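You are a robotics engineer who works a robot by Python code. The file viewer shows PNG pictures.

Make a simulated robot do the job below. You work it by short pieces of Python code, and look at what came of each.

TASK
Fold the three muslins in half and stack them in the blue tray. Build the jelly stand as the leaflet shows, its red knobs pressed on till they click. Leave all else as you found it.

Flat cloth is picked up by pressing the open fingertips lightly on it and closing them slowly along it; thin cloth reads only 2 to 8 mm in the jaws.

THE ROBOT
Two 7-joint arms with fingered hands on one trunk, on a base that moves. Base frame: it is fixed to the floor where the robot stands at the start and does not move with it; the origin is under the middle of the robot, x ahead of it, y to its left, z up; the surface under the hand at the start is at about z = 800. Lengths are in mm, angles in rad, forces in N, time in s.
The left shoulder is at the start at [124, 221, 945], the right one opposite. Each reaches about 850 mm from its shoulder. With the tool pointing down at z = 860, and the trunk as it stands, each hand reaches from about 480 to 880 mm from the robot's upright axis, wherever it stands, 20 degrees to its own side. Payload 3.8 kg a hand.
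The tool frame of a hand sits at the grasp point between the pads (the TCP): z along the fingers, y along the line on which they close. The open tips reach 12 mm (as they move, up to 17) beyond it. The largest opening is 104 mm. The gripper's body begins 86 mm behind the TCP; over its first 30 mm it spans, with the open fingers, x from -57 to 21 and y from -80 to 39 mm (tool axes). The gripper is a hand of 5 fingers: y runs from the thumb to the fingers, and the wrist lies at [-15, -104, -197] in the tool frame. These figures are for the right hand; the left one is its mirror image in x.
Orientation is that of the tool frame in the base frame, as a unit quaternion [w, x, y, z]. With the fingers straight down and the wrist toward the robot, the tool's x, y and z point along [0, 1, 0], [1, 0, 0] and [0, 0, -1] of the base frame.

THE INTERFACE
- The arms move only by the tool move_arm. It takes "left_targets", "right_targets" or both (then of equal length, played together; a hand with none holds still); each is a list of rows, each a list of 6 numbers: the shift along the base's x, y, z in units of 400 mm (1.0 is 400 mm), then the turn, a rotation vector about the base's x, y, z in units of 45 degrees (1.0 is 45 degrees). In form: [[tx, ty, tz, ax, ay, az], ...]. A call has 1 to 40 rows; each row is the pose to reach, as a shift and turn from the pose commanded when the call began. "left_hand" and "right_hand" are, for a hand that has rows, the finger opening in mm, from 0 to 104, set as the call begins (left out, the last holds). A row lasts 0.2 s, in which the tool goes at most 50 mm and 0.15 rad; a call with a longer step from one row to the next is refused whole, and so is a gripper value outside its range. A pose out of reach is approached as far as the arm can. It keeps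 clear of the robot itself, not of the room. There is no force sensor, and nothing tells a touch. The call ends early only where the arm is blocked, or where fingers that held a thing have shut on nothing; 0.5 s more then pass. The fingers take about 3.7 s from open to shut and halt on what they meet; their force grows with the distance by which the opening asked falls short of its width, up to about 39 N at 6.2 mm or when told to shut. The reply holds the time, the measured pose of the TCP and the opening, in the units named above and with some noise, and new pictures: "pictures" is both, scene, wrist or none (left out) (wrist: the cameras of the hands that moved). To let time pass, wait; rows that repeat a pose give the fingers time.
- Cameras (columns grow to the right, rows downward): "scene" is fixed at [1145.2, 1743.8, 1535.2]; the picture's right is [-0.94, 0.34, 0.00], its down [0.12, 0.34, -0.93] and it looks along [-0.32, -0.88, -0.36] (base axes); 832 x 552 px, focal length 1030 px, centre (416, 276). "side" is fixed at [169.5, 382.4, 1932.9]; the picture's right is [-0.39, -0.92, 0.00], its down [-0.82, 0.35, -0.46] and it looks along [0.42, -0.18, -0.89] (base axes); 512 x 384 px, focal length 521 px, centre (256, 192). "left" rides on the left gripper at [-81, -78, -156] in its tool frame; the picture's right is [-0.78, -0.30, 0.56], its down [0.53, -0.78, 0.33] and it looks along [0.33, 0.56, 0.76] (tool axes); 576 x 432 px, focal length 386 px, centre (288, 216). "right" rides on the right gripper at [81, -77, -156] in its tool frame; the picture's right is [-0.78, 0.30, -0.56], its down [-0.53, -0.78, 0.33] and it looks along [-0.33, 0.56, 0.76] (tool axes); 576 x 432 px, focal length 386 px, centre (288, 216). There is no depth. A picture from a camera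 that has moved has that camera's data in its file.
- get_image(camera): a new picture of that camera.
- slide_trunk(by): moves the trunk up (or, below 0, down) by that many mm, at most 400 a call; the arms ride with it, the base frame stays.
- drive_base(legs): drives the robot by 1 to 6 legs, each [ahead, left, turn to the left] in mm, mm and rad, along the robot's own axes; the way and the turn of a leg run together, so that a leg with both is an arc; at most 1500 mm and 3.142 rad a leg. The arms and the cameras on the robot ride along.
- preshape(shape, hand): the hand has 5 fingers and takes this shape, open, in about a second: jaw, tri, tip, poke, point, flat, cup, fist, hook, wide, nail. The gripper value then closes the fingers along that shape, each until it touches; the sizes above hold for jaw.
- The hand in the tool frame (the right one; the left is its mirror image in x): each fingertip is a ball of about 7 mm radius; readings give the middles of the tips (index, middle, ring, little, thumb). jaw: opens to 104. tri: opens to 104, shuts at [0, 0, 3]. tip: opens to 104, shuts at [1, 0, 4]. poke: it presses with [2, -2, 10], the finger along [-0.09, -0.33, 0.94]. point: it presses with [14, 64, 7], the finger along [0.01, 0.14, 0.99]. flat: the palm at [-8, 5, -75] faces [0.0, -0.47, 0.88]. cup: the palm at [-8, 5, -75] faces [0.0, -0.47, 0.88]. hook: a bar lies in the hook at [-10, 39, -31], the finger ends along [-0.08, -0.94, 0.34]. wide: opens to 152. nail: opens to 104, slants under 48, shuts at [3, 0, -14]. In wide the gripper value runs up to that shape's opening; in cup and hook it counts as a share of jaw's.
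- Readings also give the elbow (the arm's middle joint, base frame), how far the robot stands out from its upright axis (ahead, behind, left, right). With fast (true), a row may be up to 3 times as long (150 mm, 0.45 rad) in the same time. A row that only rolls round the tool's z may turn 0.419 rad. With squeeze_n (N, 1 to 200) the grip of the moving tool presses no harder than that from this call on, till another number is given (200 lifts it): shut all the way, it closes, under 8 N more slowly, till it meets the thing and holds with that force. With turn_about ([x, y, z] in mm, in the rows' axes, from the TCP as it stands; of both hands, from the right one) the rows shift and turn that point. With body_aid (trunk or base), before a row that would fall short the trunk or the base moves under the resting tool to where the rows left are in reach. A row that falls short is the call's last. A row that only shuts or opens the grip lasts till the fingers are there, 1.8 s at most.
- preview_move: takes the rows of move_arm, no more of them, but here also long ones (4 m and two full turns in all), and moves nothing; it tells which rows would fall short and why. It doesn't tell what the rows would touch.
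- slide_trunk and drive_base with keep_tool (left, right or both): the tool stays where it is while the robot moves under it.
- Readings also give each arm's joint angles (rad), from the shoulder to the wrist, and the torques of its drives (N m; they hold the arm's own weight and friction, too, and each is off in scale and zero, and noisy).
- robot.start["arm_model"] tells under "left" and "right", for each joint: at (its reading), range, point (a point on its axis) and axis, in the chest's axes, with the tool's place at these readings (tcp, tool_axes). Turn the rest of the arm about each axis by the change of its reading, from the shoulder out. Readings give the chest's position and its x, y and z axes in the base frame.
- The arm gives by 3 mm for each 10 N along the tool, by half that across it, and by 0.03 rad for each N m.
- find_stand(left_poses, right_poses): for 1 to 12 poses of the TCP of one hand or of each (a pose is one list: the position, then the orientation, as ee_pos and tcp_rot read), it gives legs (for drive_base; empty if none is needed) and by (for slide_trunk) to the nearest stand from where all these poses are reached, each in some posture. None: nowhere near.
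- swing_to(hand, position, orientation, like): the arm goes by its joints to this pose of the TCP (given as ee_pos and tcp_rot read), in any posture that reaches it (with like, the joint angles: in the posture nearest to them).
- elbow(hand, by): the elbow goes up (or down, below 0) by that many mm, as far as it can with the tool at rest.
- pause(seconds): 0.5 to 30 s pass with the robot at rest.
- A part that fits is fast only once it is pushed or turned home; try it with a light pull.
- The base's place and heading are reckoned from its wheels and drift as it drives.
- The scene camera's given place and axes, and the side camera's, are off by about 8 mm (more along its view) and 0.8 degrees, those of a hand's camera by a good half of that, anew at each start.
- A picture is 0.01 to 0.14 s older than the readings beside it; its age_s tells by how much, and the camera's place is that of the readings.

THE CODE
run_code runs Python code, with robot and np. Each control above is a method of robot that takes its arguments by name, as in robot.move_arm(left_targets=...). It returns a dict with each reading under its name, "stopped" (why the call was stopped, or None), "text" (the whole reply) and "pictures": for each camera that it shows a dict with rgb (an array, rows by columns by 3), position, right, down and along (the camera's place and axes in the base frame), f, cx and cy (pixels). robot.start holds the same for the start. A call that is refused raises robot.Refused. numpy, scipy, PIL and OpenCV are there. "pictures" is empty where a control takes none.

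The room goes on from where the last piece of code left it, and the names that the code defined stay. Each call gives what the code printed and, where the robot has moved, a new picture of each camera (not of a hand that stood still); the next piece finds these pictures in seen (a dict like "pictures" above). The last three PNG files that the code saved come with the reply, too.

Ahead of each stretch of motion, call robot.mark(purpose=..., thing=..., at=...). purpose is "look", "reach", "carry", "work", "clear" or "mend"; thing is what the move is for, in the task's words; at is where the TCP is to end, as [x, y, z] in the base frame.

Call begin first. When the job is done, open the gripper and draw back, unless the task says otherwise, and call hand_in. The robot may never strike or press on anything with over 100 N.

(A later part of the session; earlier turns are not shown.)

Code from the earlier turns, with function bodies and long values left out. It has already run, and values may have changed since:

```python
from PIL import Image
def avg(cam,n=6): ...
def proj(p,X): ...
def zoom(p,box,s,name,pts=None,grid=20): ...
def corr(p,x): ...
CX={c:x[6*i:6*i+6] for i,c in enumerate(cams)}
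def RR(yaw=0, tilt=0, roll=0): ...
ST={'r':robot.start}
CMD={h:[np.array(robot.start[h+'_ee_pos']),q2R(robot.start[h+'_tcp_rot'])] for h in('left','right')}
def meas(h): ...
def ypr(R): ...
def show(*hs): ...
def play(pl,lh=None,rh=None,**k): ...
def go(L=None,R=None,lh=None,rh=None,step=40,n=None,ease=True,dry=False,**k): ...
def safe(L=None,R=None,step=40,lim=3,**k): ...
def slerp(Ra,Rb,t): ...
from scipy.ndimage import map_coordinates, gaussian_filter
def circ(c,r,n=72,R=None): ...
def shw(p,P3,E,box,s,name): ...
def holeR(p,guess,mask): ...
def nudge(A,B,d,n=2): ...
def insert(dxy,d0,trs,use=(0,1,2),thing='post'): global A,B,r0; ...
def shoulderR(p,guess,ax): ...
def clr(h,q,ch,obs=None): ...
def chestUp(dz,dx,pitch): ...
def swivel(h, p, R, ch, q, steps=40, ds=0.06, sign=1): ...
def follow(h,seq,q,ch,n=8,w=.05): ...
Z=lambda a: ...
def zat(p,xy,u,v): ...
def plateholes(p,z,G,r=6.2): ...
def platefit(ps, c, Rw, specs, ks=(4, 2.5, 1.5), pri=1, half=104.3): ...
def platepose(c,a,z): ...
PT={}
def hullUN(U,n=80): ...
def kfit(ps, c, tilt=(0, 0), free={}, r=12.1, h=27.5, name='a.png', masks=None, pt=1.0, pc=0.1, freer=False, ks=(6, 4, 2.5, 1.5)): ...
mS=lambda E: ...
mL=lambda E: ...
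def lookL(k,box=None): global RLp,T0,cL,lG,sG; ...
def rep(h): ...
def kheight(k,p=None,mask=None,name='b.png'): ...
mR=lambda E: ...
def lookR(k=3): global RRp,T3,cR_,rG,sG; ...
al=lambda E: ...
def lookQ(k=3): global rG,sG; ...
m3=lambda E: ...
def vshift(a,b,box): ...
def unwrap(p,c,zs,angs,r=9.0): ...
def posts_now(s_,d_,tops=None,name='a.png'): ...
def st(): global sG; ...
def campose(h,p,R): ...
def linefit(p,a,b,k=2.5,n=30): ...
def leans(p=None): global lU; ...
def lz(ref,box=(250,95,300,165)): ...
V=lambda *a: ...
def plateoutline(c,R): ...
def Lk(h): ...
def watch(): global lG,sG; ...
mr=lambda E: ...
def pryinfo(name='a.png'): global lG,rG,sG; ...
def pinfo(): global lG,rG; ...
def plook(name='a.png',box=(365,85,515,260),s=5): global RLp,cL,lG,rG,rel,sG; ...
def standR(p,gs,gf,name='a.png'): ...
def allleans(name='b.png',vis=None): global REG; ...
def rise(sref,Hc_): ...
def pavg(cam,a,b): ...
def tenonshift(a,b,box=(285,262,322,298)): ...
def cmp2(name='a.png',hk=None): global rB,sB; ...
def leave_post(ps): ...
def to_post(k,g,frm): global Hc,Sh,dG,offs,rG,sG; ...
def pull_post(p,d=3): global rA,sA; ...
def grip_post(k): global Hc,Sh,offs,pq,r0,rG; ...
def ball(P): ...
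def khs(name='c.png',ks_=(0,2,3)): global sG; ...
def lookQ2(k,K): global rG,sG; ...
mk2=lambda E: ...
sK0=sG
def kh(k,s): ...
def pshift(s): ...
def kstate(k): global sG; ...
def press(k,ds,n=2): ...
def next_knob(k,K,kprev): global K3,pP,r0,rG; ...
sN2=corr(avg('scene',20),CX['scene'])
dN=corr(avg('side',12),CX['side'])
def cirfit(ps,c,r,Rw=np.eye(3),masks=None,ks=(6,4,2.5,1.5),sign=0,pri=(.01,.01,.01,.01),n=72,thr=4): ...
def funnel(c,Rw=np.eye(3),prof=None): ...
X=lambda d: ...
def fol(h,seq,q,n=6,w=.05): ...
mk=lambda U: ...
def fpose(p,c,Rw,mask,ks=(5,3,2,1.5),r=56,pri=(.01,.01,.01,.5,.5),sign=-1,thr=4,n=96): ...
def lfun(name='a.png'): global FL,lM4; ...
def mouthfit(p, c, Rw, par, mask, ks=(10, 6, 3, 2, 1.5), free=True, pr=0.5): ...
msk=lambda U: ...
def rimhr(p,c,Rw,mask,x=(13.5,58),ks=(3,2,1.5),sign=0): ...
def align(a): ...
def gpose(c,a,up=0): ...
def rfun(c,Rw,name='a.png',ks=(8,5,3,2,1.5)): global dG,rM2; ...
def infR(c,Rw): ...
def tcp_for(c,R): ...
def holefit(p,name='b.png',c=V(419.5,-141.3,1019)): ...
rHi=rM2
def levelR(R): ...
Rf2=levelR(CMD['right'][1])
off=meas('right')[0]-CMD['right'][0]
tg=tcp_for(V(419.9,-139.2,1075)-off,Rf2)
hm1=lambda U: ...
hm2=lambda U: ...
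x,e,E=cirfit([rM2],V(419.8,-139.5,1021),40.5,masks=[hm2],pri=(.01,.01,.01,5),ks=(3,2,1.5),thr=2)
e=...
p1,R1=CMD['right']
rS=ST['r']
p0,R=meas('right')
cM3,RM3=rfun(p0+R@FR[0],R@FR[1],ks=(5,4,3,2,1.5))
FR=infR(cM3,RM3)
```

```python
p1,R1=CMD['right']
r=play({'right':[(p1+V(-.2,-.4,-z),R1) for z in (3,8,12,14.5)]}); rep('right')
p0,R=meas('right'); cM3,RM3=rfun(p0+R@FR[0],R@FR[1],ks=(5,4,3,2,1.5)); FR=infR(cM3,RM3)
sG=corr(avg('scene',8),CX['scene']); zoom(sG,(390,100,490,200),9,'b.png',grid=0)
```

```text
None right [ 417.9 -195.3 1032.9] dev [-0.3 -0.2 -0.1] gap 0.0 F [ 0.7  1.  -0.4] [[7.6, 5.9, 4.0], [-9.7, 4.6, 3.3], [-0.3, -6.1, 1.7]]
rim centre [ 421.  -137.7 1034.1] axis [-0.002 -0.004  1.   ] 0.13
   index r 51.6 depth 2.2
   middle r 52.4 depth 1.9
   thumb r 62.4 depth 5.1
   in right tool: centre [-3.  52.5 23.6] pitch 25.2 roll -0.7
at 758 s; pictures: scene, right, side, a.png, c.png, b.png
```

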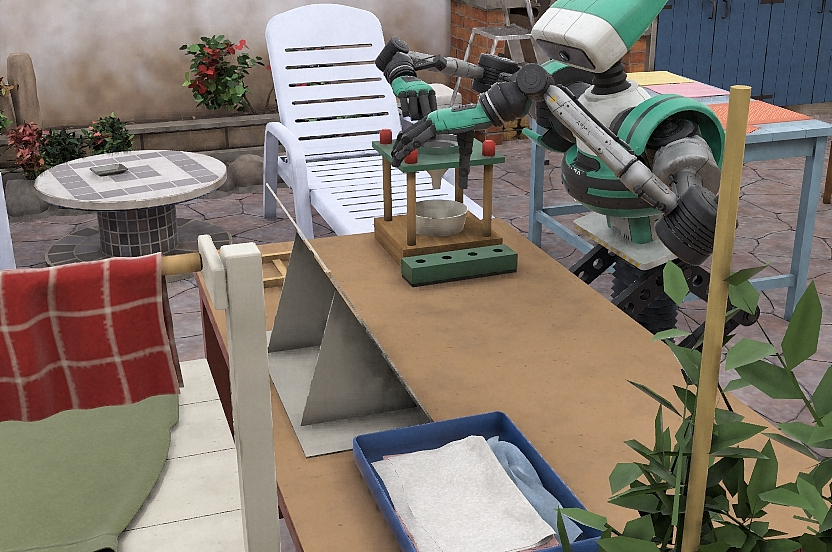

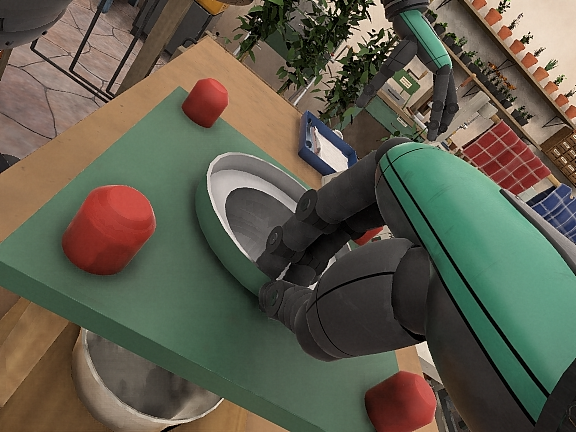

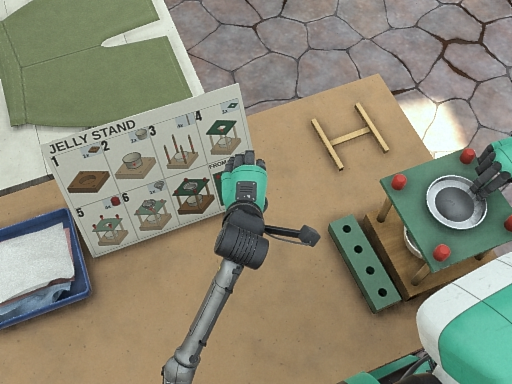

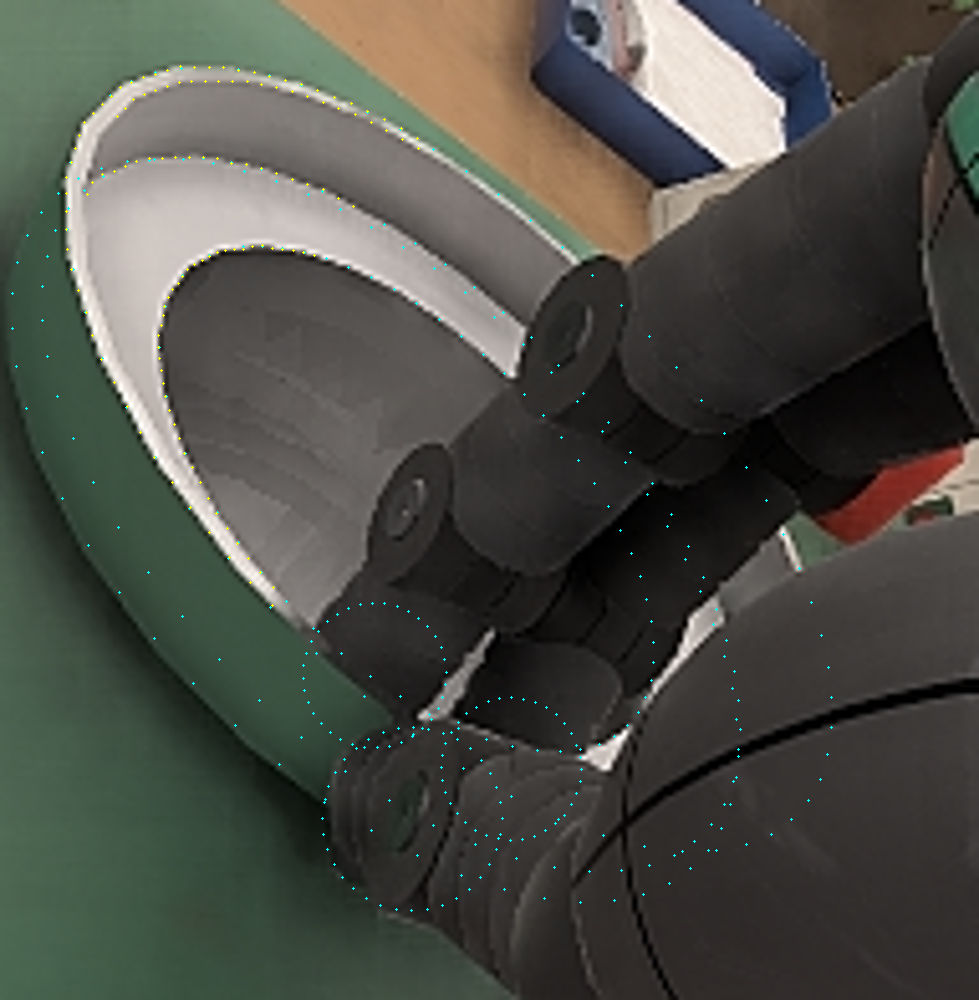

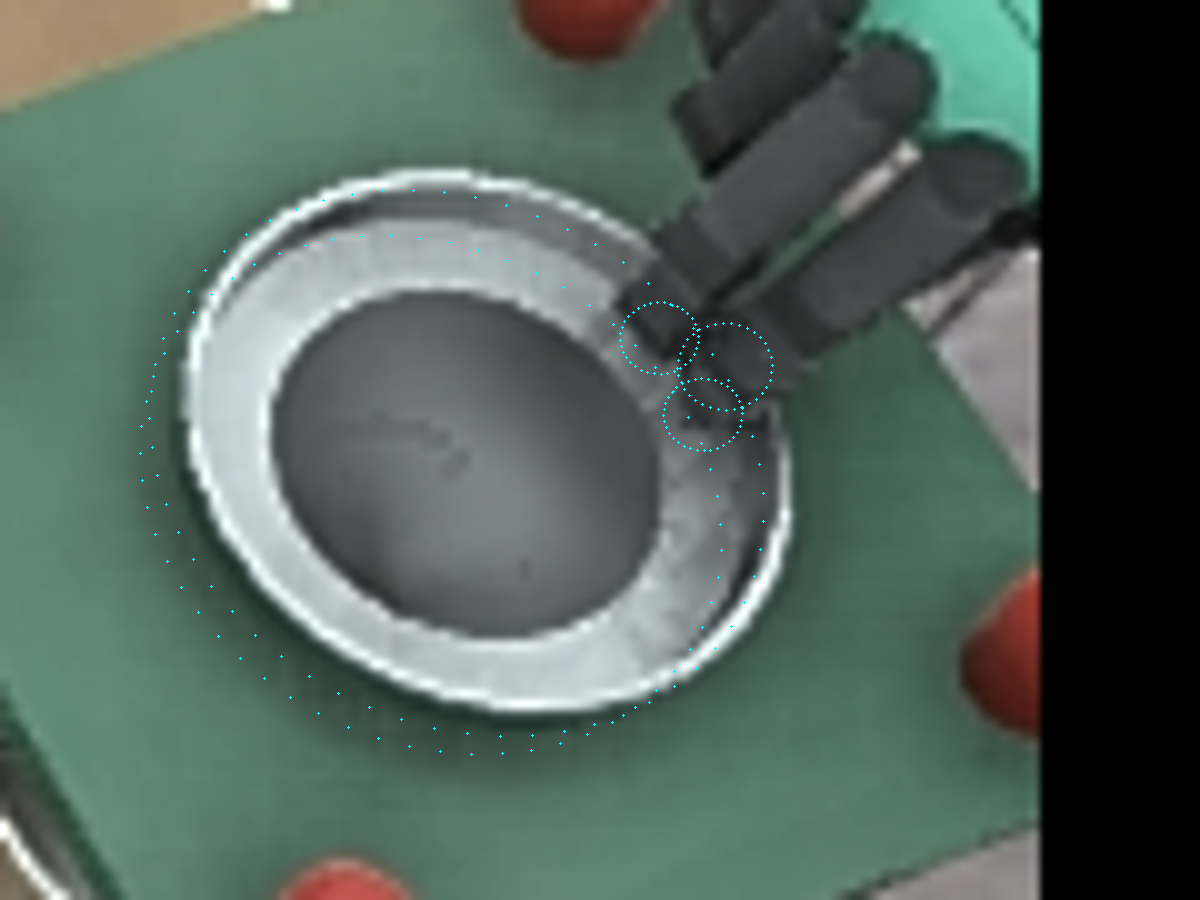

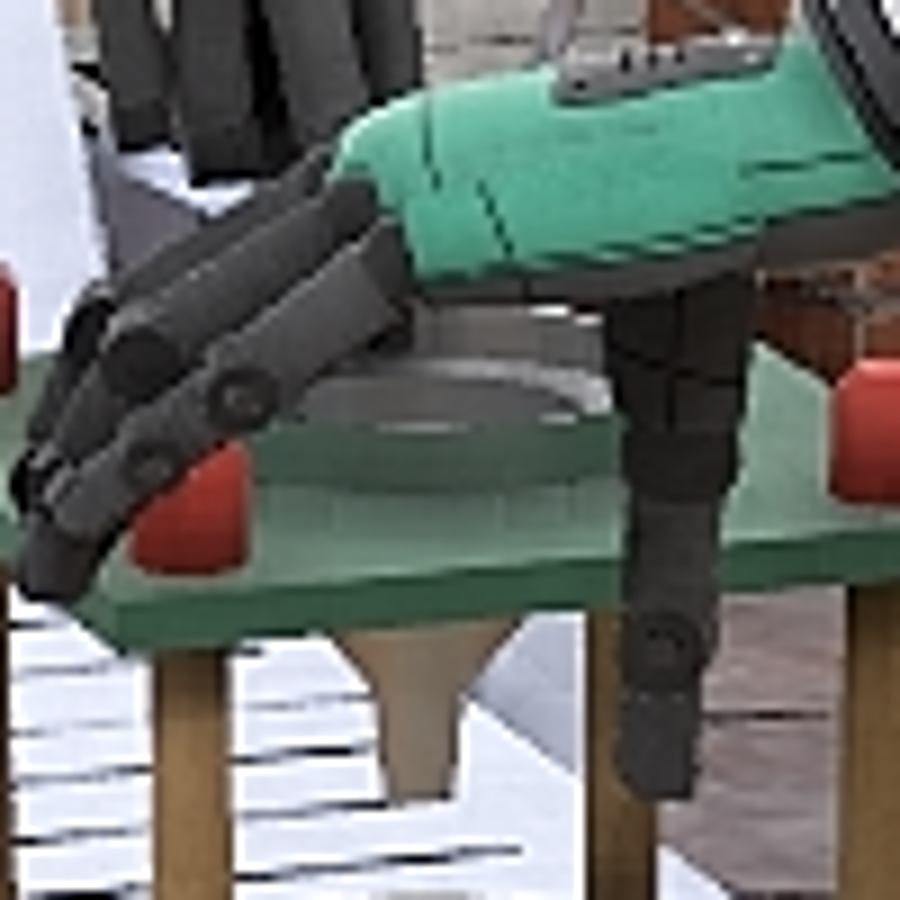

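```python
p1,R1=CMD['right']
robot.mark(purpose='clear',thing='funnel',at=list(p1+V(0,0,35)))
r=play({'right':[(p1+V(0,0,z),R1) for z in (-.7,-.7,0,1.5,4,9,18,28,35)]},rh=22); rep('right')
cM3,RM3=rfun(V(420.7,-138.2,1033),RM3,ks=(6,5,4,3,2,1.5))
```

```text
None right [ 417.9 -195.5 1069. ] dev [-0.3 -0.4  1. ] gap 22.1 F [0.7 0.3 0.5] [[7.8, 18.4, 4.3], [-9.2, 18.0, 3.6], [-0.2, -18.6, 2.8]]
rim centre [ 418.6 -139.2 1032.9] axis [-0.003 -0.004  1.   ] 0.12
   index r 38.5 depth -40.2
   middle r 39.3 depth -40.9
   thumb r 71.7 depth -25.8
at 761 s; pictures: scene, right, side, a.png, c.png
```

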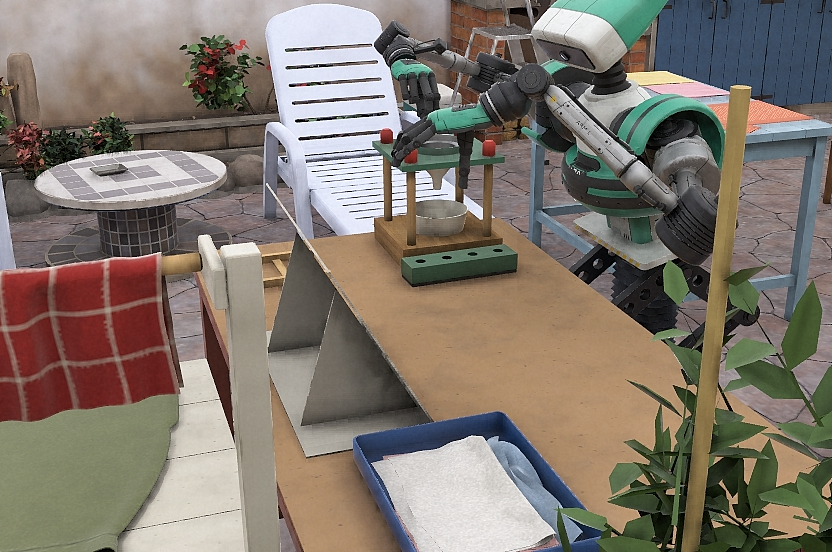

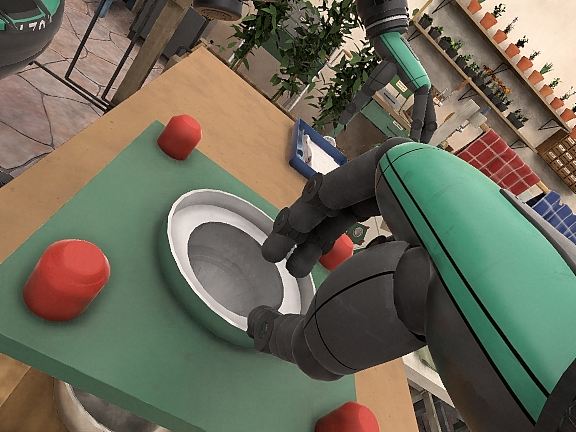

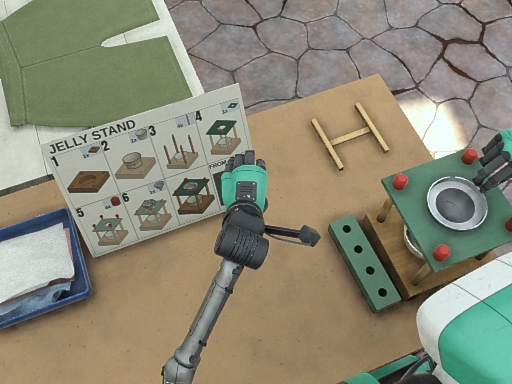

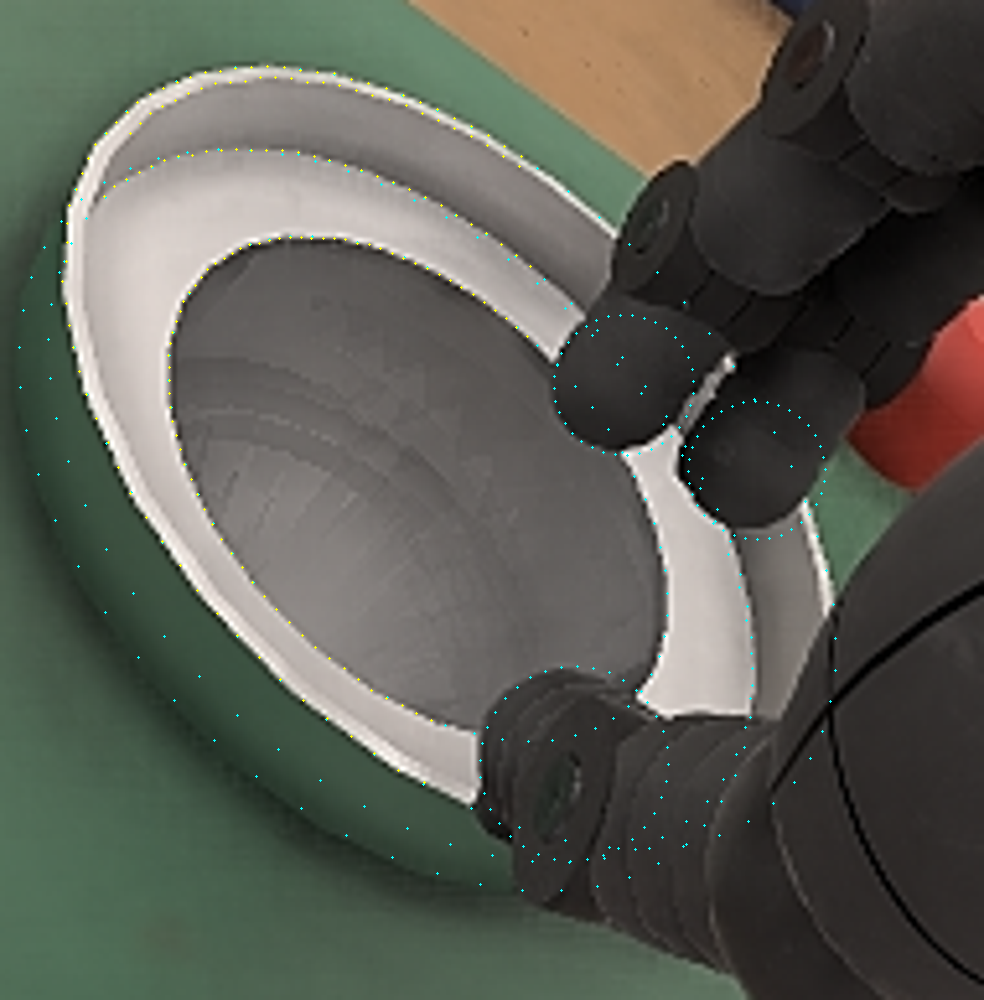

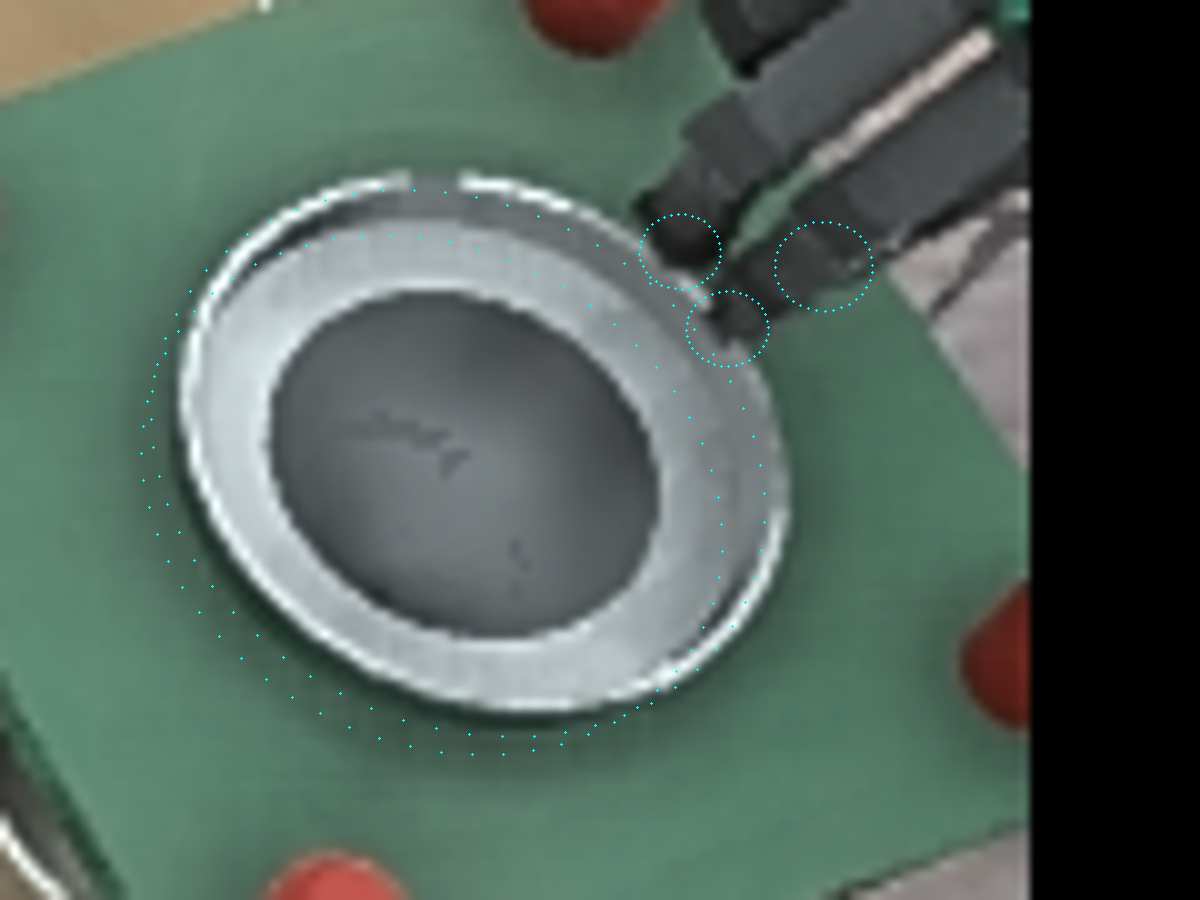

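```python
p1,R1=CMD['right']; pl1,Rl1=CMD['left']
Rw=[(p1+V(4,-12,55),R1),(V(455,-300,1150),RR(88,25)),(V(490,-370,1120),RR(85,25))]
Lw=[(pl1+(V(480,380,1030)-pl1)*t,slerp(Rl1,RR(-25,15),t)) for t in (.25,.65,1)]
if safe(Lw,Rw,step=28):
    robot.mark(purpose='clear',thing='jelly stand',at=[490,-370,1120])
    r=go(Lw,Rw,rh=104,lh=104,step=22); show('right'); show('left')
    for k in range(4): kstate(k)
    zoom(sG,(360,110,530,295),5.5,'a.png',grid=0)
```

```text
clear {} ikerr {'left': np.float64(0.0), 'right': np.float64(0.0)} {'left': array([ 1.32,  2.02, -0.81,  2.18,  2.12, -0.82, -0.24]), 'right': array([ 1.82,  1.32, -0.99,  1.22,  2.52, -1.87, -1.09])}
right [ 489.5 -370.3 1120.3] ypr [85.2 25.3  0.1] gap 103.5 dev [-0.5 -0.3  0.3] q [1.876, 1.33, -1.072, 1.22, 2.55, -1.869, -1.108] tq [9.45, -0.41, 6.38, 0.77, 0.8, 0.39, -0.19] elbow [213.1, -477.0, 1090.9]
base [39.7, 20.1, 0.001] chest [78.6, 21.3, 1079.6] t 764.2
left [ 479.   379.8 1031. ] ypr [-25.   15.3  -0.1] gap 101.2 dev [-1.  -0.2  1. ] q [1.325, 2.033, -0.813, 2.189, 2.131, -0.806, -0.251] tq [1.68, 2.92, 11.6, -2.44, 0.13, 0.57, 0.09] elbow [26.0, 512.9, 1140.0]
base [39.7, 20.1, 0.001] chest [78.6, 21.3, 1079.6] t 764.2
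   knob 0 moved side -0.3 down 1.0 | plate side 2.2 down -0.7
   knob 1 moved side 1.0 down -0.1 | plate side 2.2 down -0.7
   knob 2 moved side 0.8 down 2.0 | plate side 1.9 down -0.7
   knob 3 moved side 3.0 down 0.2 | plate side 1.9 down -0.7
at 764 s; pictures: scene, right, left, side, a.png
```

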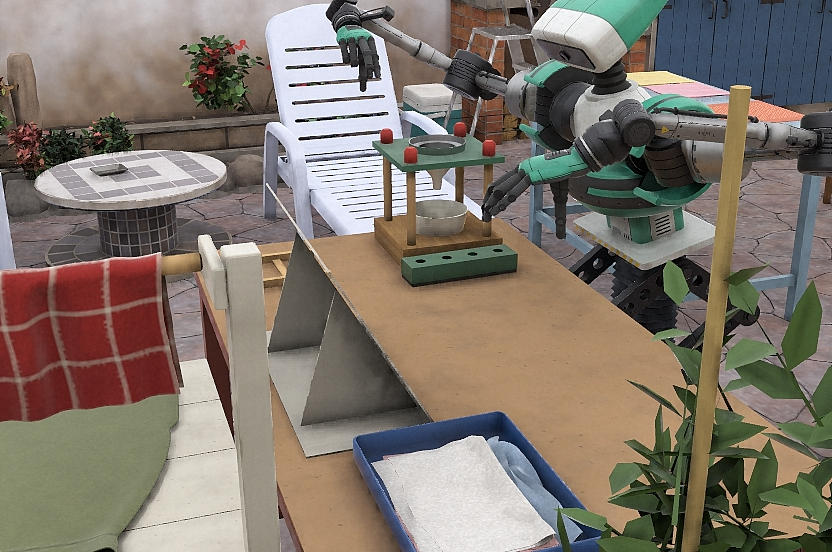

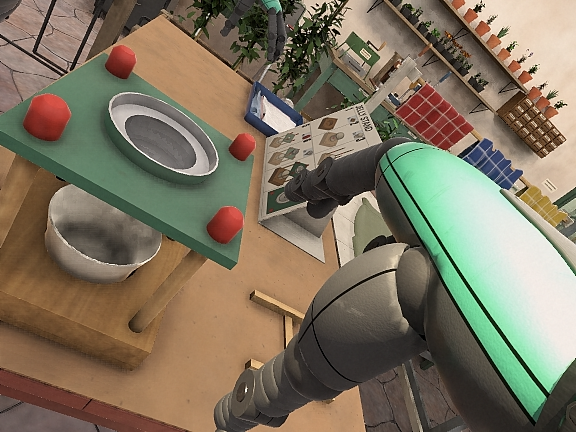

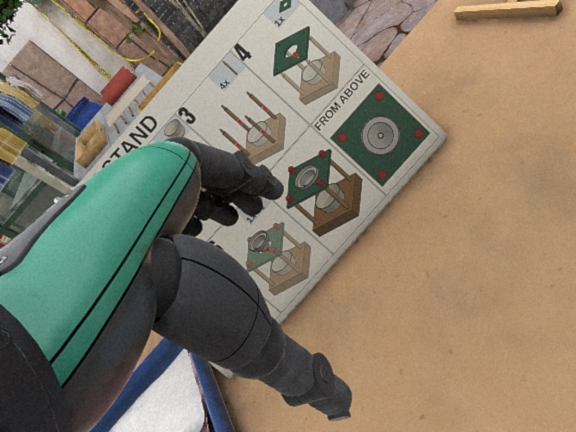

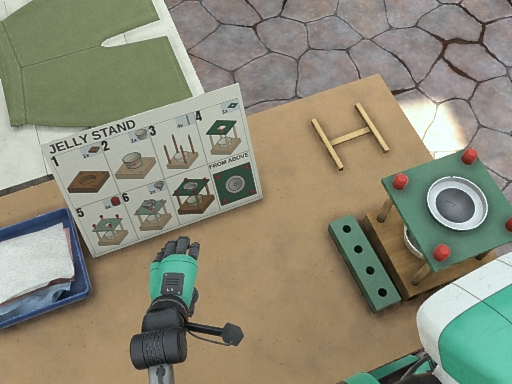

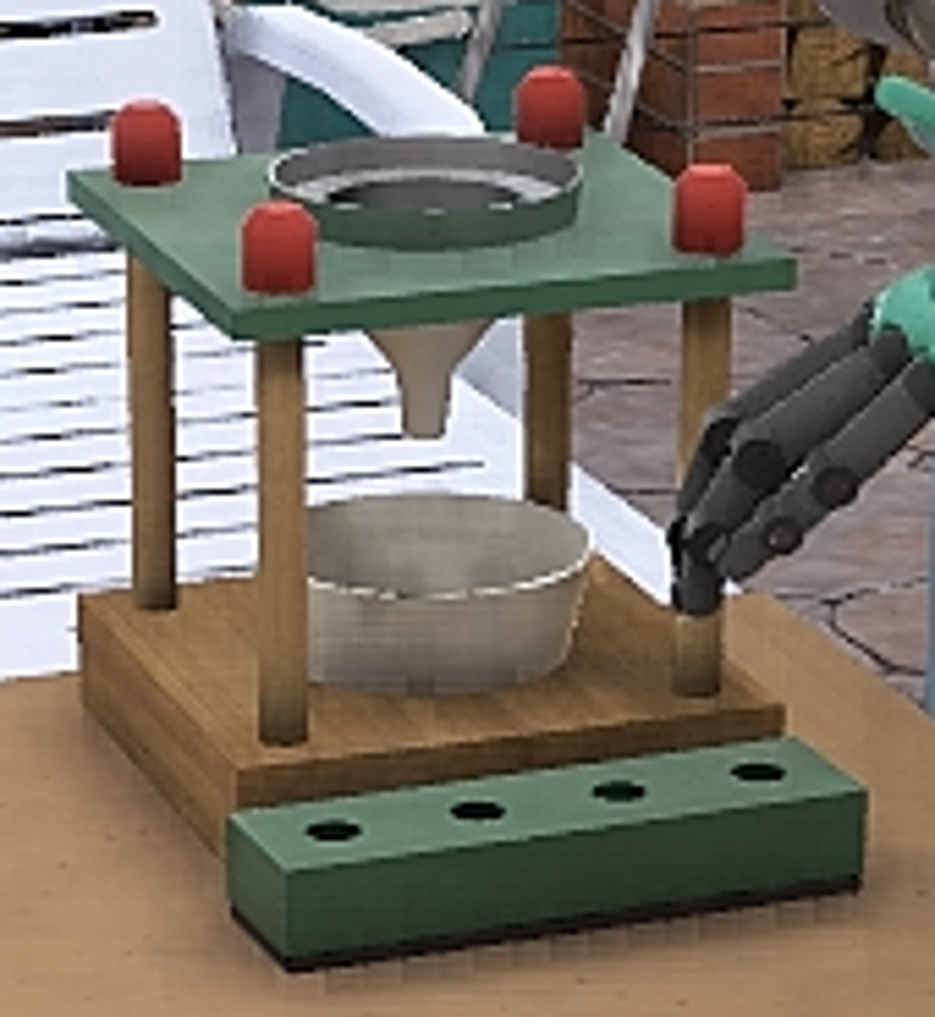

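```python
sE2=corr(avg('scene',20),CX['scene']); dE2=corr(avg('side',20),CX['side']); rE2=corr(avg('right',10),CX['right'])
o=Image.new('RGB',(1600,1000))
for k in range(4):
    u,v=proj(sN2,np.r_[PT[k][:2],1026]); box=(int(u)-12,int(v)-15,int(u)+13,int(v)+16)
    for j,s in enumerate([sN2,sE2]): o.paste(Image.fromarray(s['rgb']).crop(box).resize((400,496),Image.BICUBIC),(400*k,500*j))
o.save('a.png')
def cen(p,P,rad=13):
    u,v=proj(p,P); im=p['rgb'].astype(float); u0,v0=int(u),int(v); y,x=np.mgrid[v0-rad:min(v0+rad+1,im.shape[0]),u0-rad:min(u0+rad+1,im.shape[1])]; c=im[y,x]
    w=np.clip(((c[...,0]-c[...,1])/(c[...,0]+c[...,1]+20)-.12)/.16,0,1); return np.array([(w*x).sum()/w.sum(),(w*y).sum()/w.sum(),w.sum()])
for k in range(4): print(k,'side px',(cen(dE2,np.r_[PT[k][:2],1026])-cen(dN,np.r_[PT[k][:2],1026])).round(2))
d=np.abs(sE2['rgb'].astype(float)-sN2['rgb'].astype(float)).mean(2); Image.fromarray(np.clip(d*5,0,255).astype('uint8')).crop((360,110,530,295)).resize((935,1017),Image.BICUBIC).save('b.png')
d=np.abs(dE2['rgb'].astype(float)-dN['rgb'].astype(float)).mean(2); Image.fromarray(np.clip(d*5,0,255).astype('uint8')).crop((320,135,512,320)).resize((1056,1017),Image.BICUBIC).save('c.png')
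```

```text
0 side px [ 1.37 -0.26 -1.41]
1 side px [1.91 0.4  0.86]
2 side px [-0.05  0.17  3.74]
3 side px [  0.36   1.02 -16.47]
at 764 s; pictures: a.png, b.png, c.png
```

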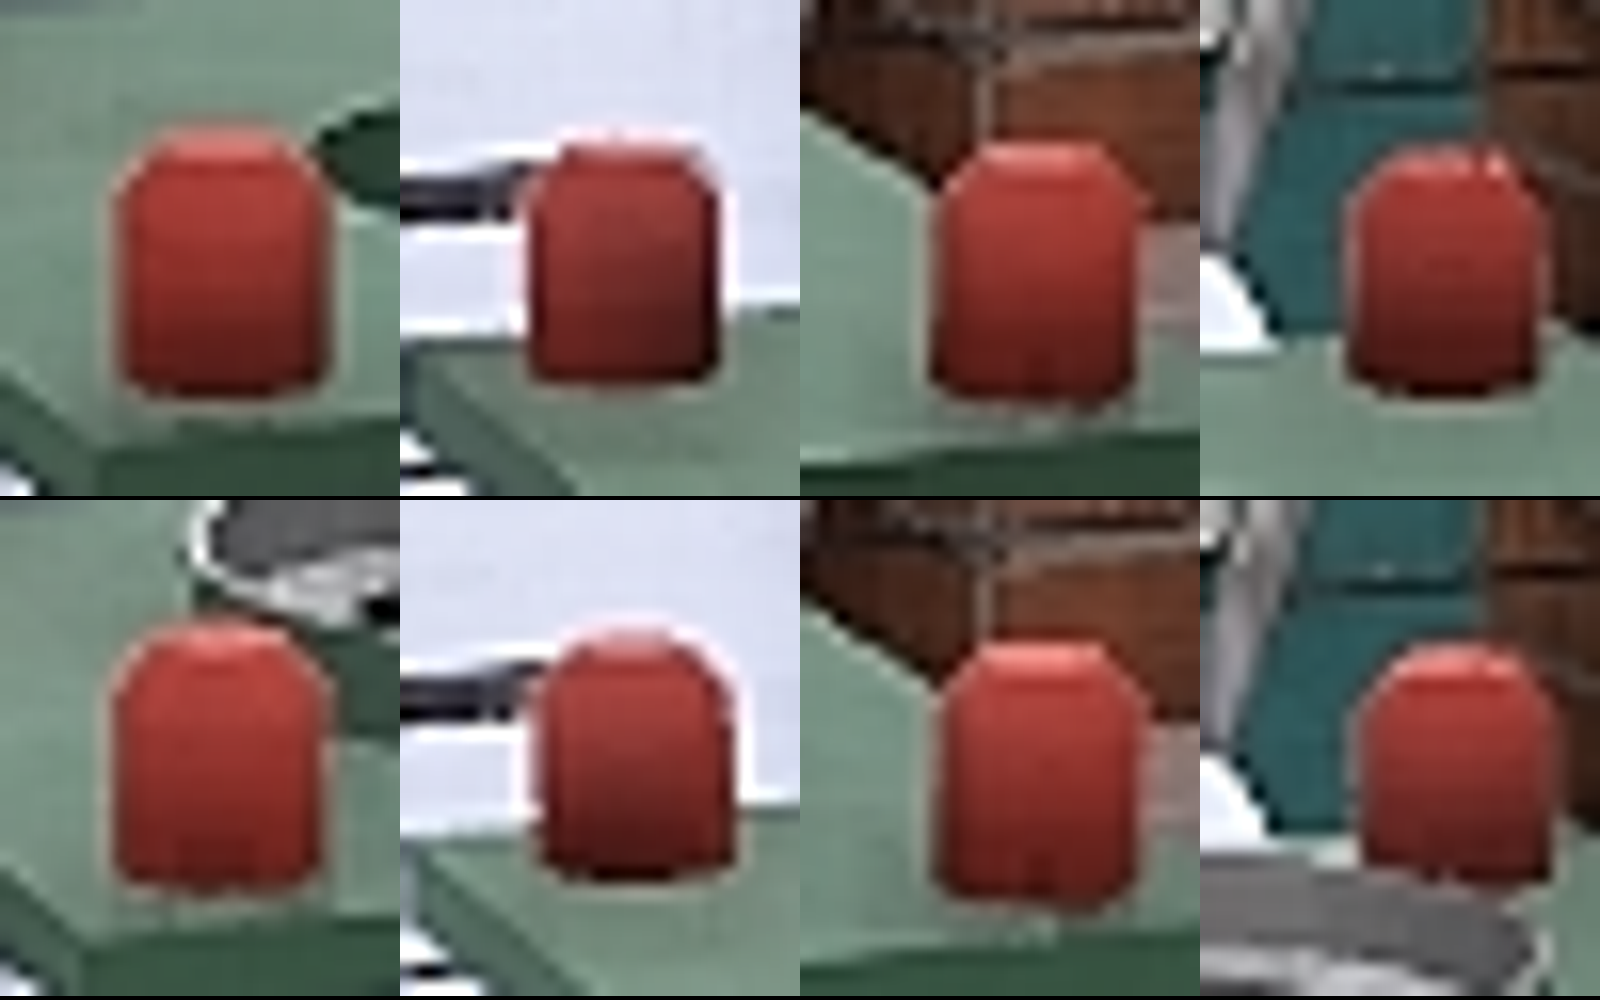

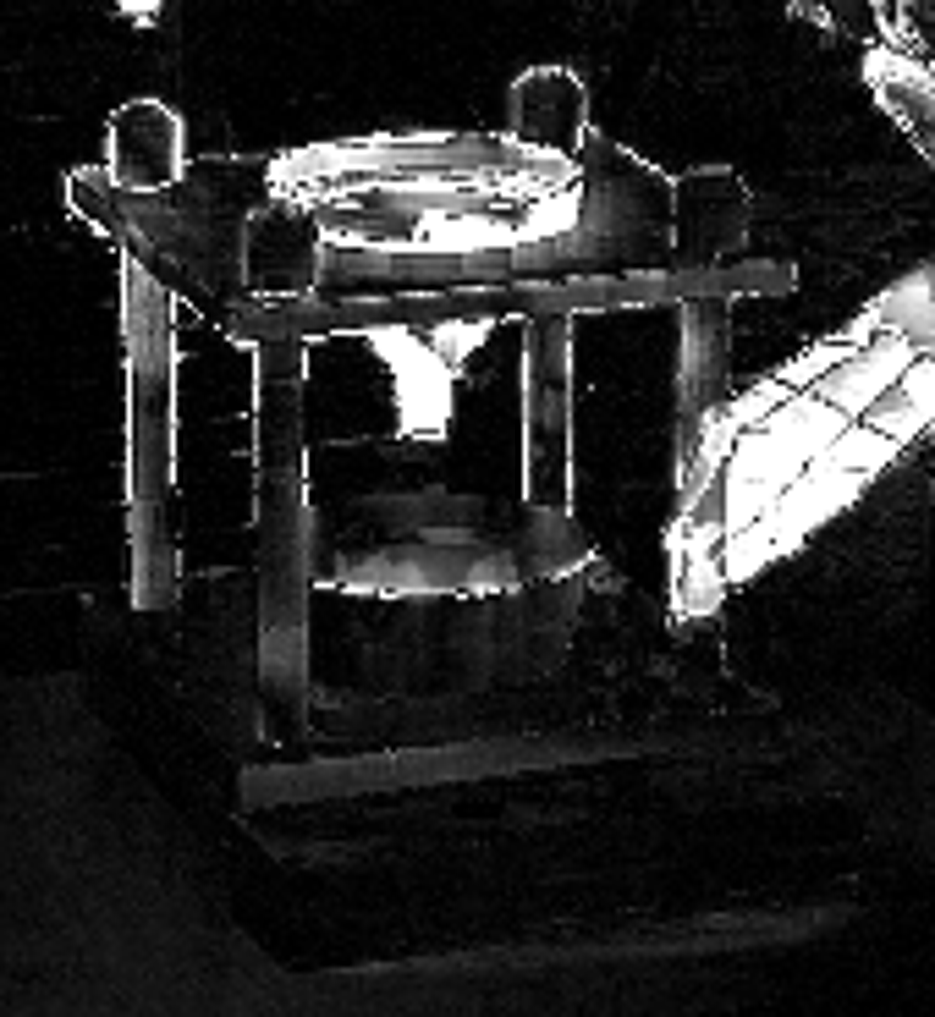

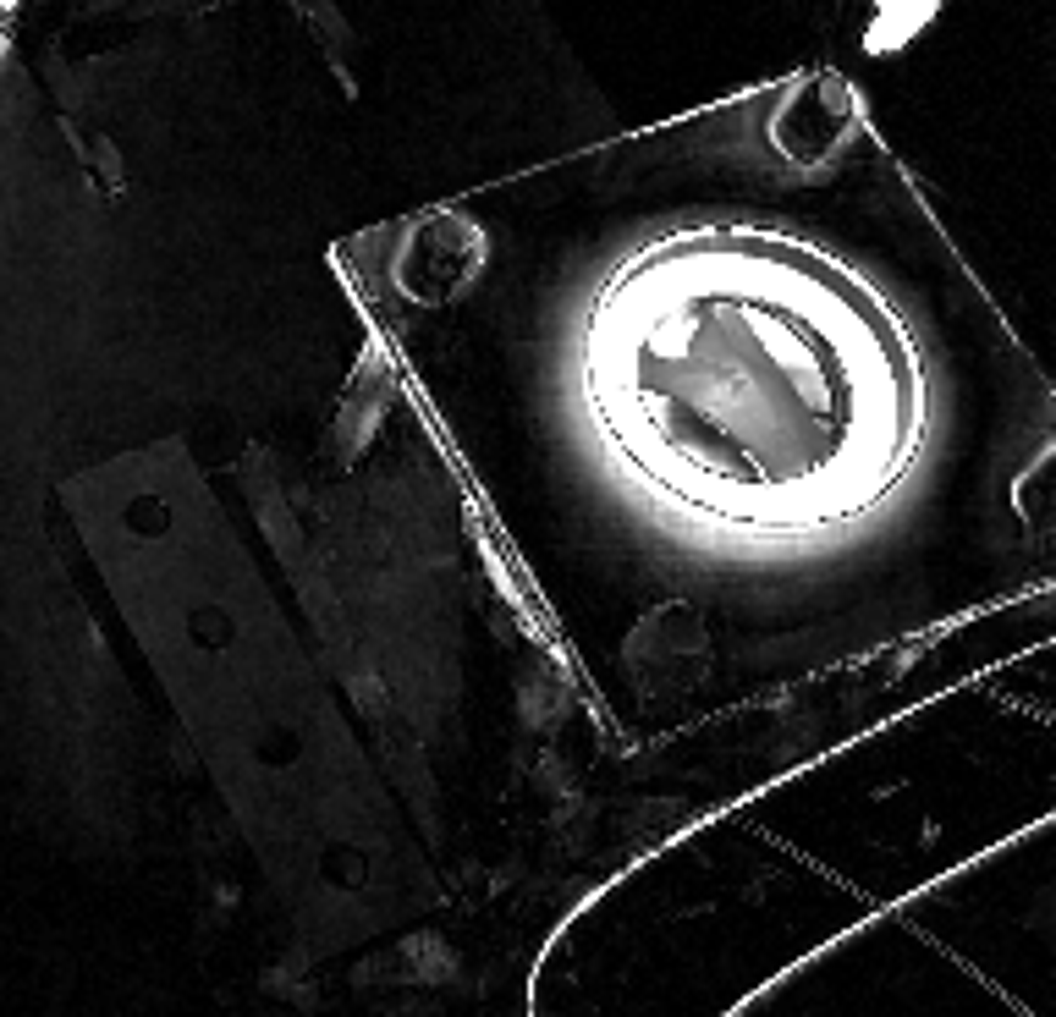

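```python
def topedge(s,k,du):
    u,v=proj(sN2,np.r_[PT[k][:2],1026]); u=u+du; im=s['rgb'].astype(float)
    ys=np.arange(int(v)-12,int(v)+1); xs=u+np.linspace(-3,3,13)
    c=np.array([map_coordinates(im[...,0]-im[...,1],[np.full(13,y),xs],order=1).mean() for y in ys])
    lo=c[:3].mean(); hi=c[-4:].max(); h=(lo+hi)/2; i=np.argmax(c>h); return ys[i-1]+(h-c[i-1])/(c[i]-c[i-1])
for k in range(4):
    u,v=proj(sN2,np.r_[PT[k][:2],1026]); sc=np.linalg.norm(np.r_[PT[k][:2],1026]-sN2['position'])/1030
    t=[topedge(s,k,kh(k,s)[0]/sc) for s in (sK0,sN2,sE2)]; print(k,'top edge down from unclicked: after pressing %.2f, now %.2f mm'%((t[1]-t[0])*sc,(t[2]-t[0])*sc))
KK={0:V(501,-62,1019),1:V(497,-224,1019),2:V(342,-56,1019),3:V(336,-217,1019)}
o=Image.new('RGB',(1600,520))
for k in range(4):
    x,e=kfit([rE2],KK[k],r=12.75,h=27.8,pc=.03,pt=.5,ks=(8,6,4,2.5,1.5),name='t.png'); print(k,x.round(2),e); o.paste(Image.open('t.png').resize((400,400)),(400*k,0))
o.save('b.png')
zoom(rE2,(0,30,290,380),3.2,'a.png',grid=0)
```

```text
0 top edge down from unclicked: after pressing 1.71, now 1.18 mm
1 top edge down from unclicked: after pressing 1.19, now 0.69 mm
2 top edge down from unclicked: after pressing 2.13, now 1.79 mm
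3 top edge down from unclicked: after pressing 0.63, now 0.12 mm
0 [ 509.43  -58.73 1019.     -0.02   -0.02   12.75   27.8 ] 0.07
1 [ 501.04 -223.47 1020.19   -0.03   -0.01   12.75   27.8 ] 0.08
2 [ 346.98  -50.25 1017.45   -0.02   -0.     12.75   27.8 ] 0.07
3 [ 339.74 -211.79 1016.8    -0.     -0.02   13.02   27.8 ] 0.05
at 764 s; pictures: t.png, b.png, a.png
```

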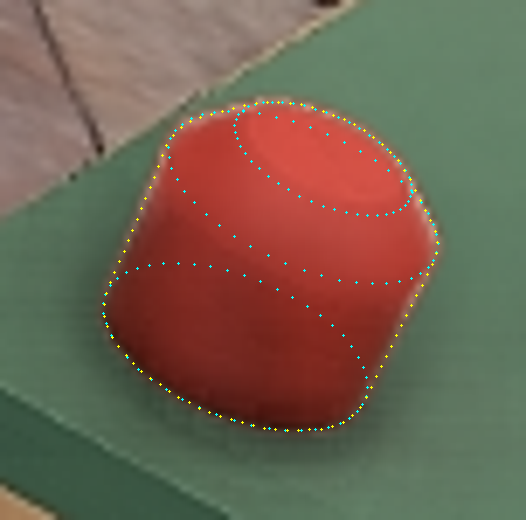

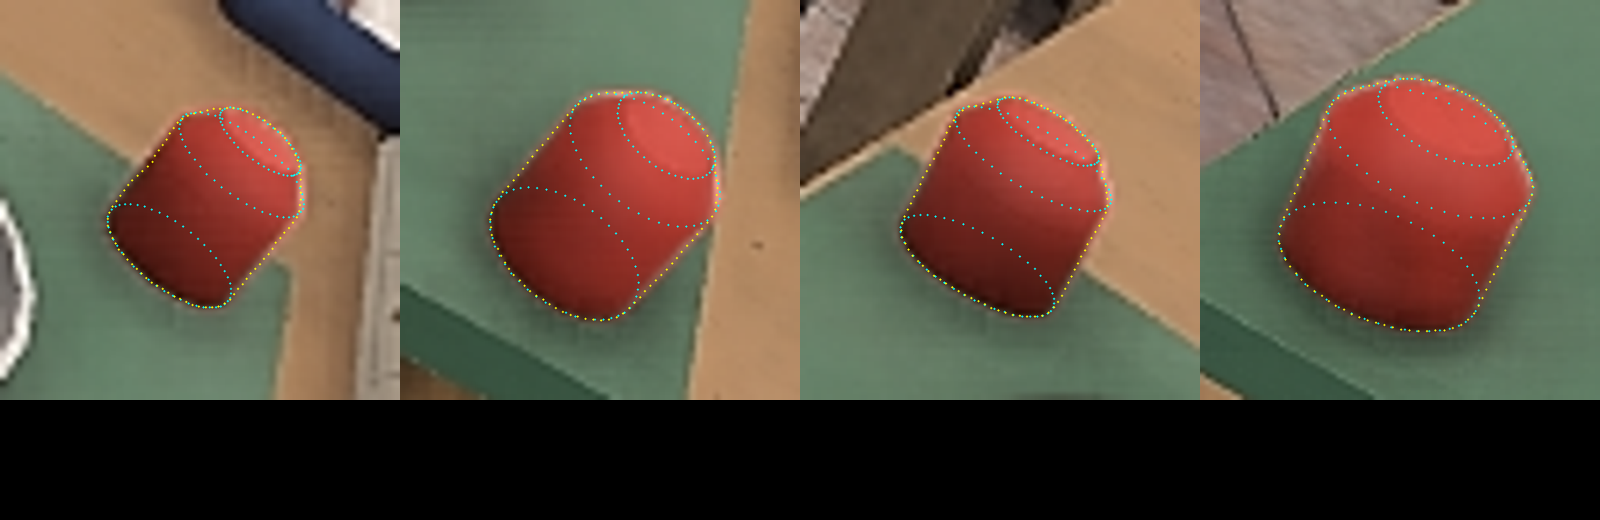

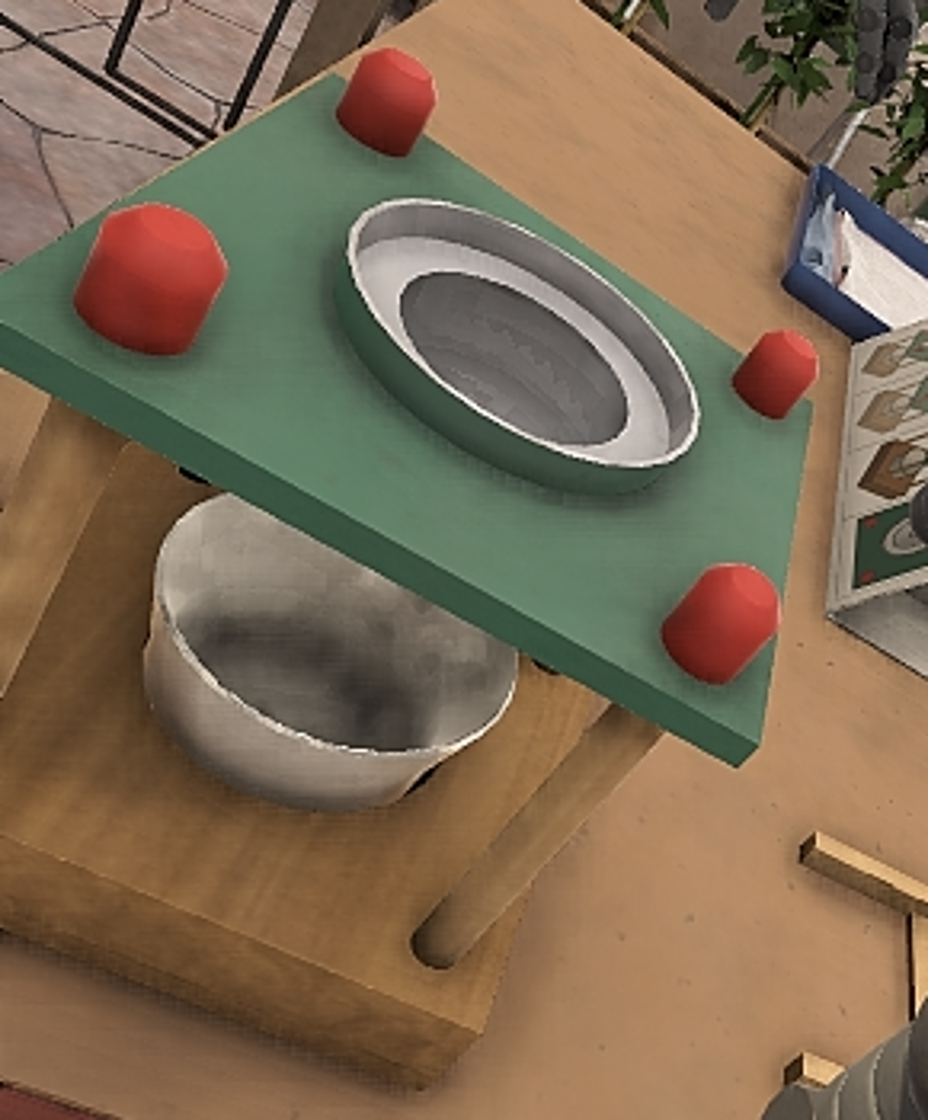

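```python
sG=sE2; dG=dE2
try: allleans(name='t.png',vis={0:[(.08,.8),(.08,.9)],1:[(.08,.8),(.08,.9)],2:[(.6,.8),(.08,.5)]})
except Exception as ex: print(ex)
S0=robot.start['pictures']
o=Image.new('RGB',(1664,552+624)); o.paste(Image.fromarray(S0['scene']['rgb']),(0,0)); o.paste(Image.fromarray(sE2['rgb']),(832,0))
o.paste(Image.fromarray(S0['side']['rgb']).resize((832,624),Image.BICUBIC),(0,552)); o.paste(Image.fromarray(dE2['rgb']).resize((832,624),Image.BICUBIC),(832,552)); o.save('a.png')
o=Image.new('RGB',(1640,720)); o.paste(Image.fromarray(sE2['rgb']).crop((345,402,615,552)).resize((1080,600),Image.BICUBIC),(0,0)); o.paste(Image.fromarray(dE2['rgb']).crop((0,198,110,340)).resize((550,710),Image.BICUBIC),(1090,0)); o.save('b.png')
```

```text
0 foot [506.  -72.2] lean [-0.6  1.5] 0.13
1 foot [ 499.6 -236.2] lean [3.1 9.8] 0.2
2 foot [345.  -71.5] lean [ 3.9 16.1] 0.25
at 764 s; pictures: t.png, a.png, b.png
```

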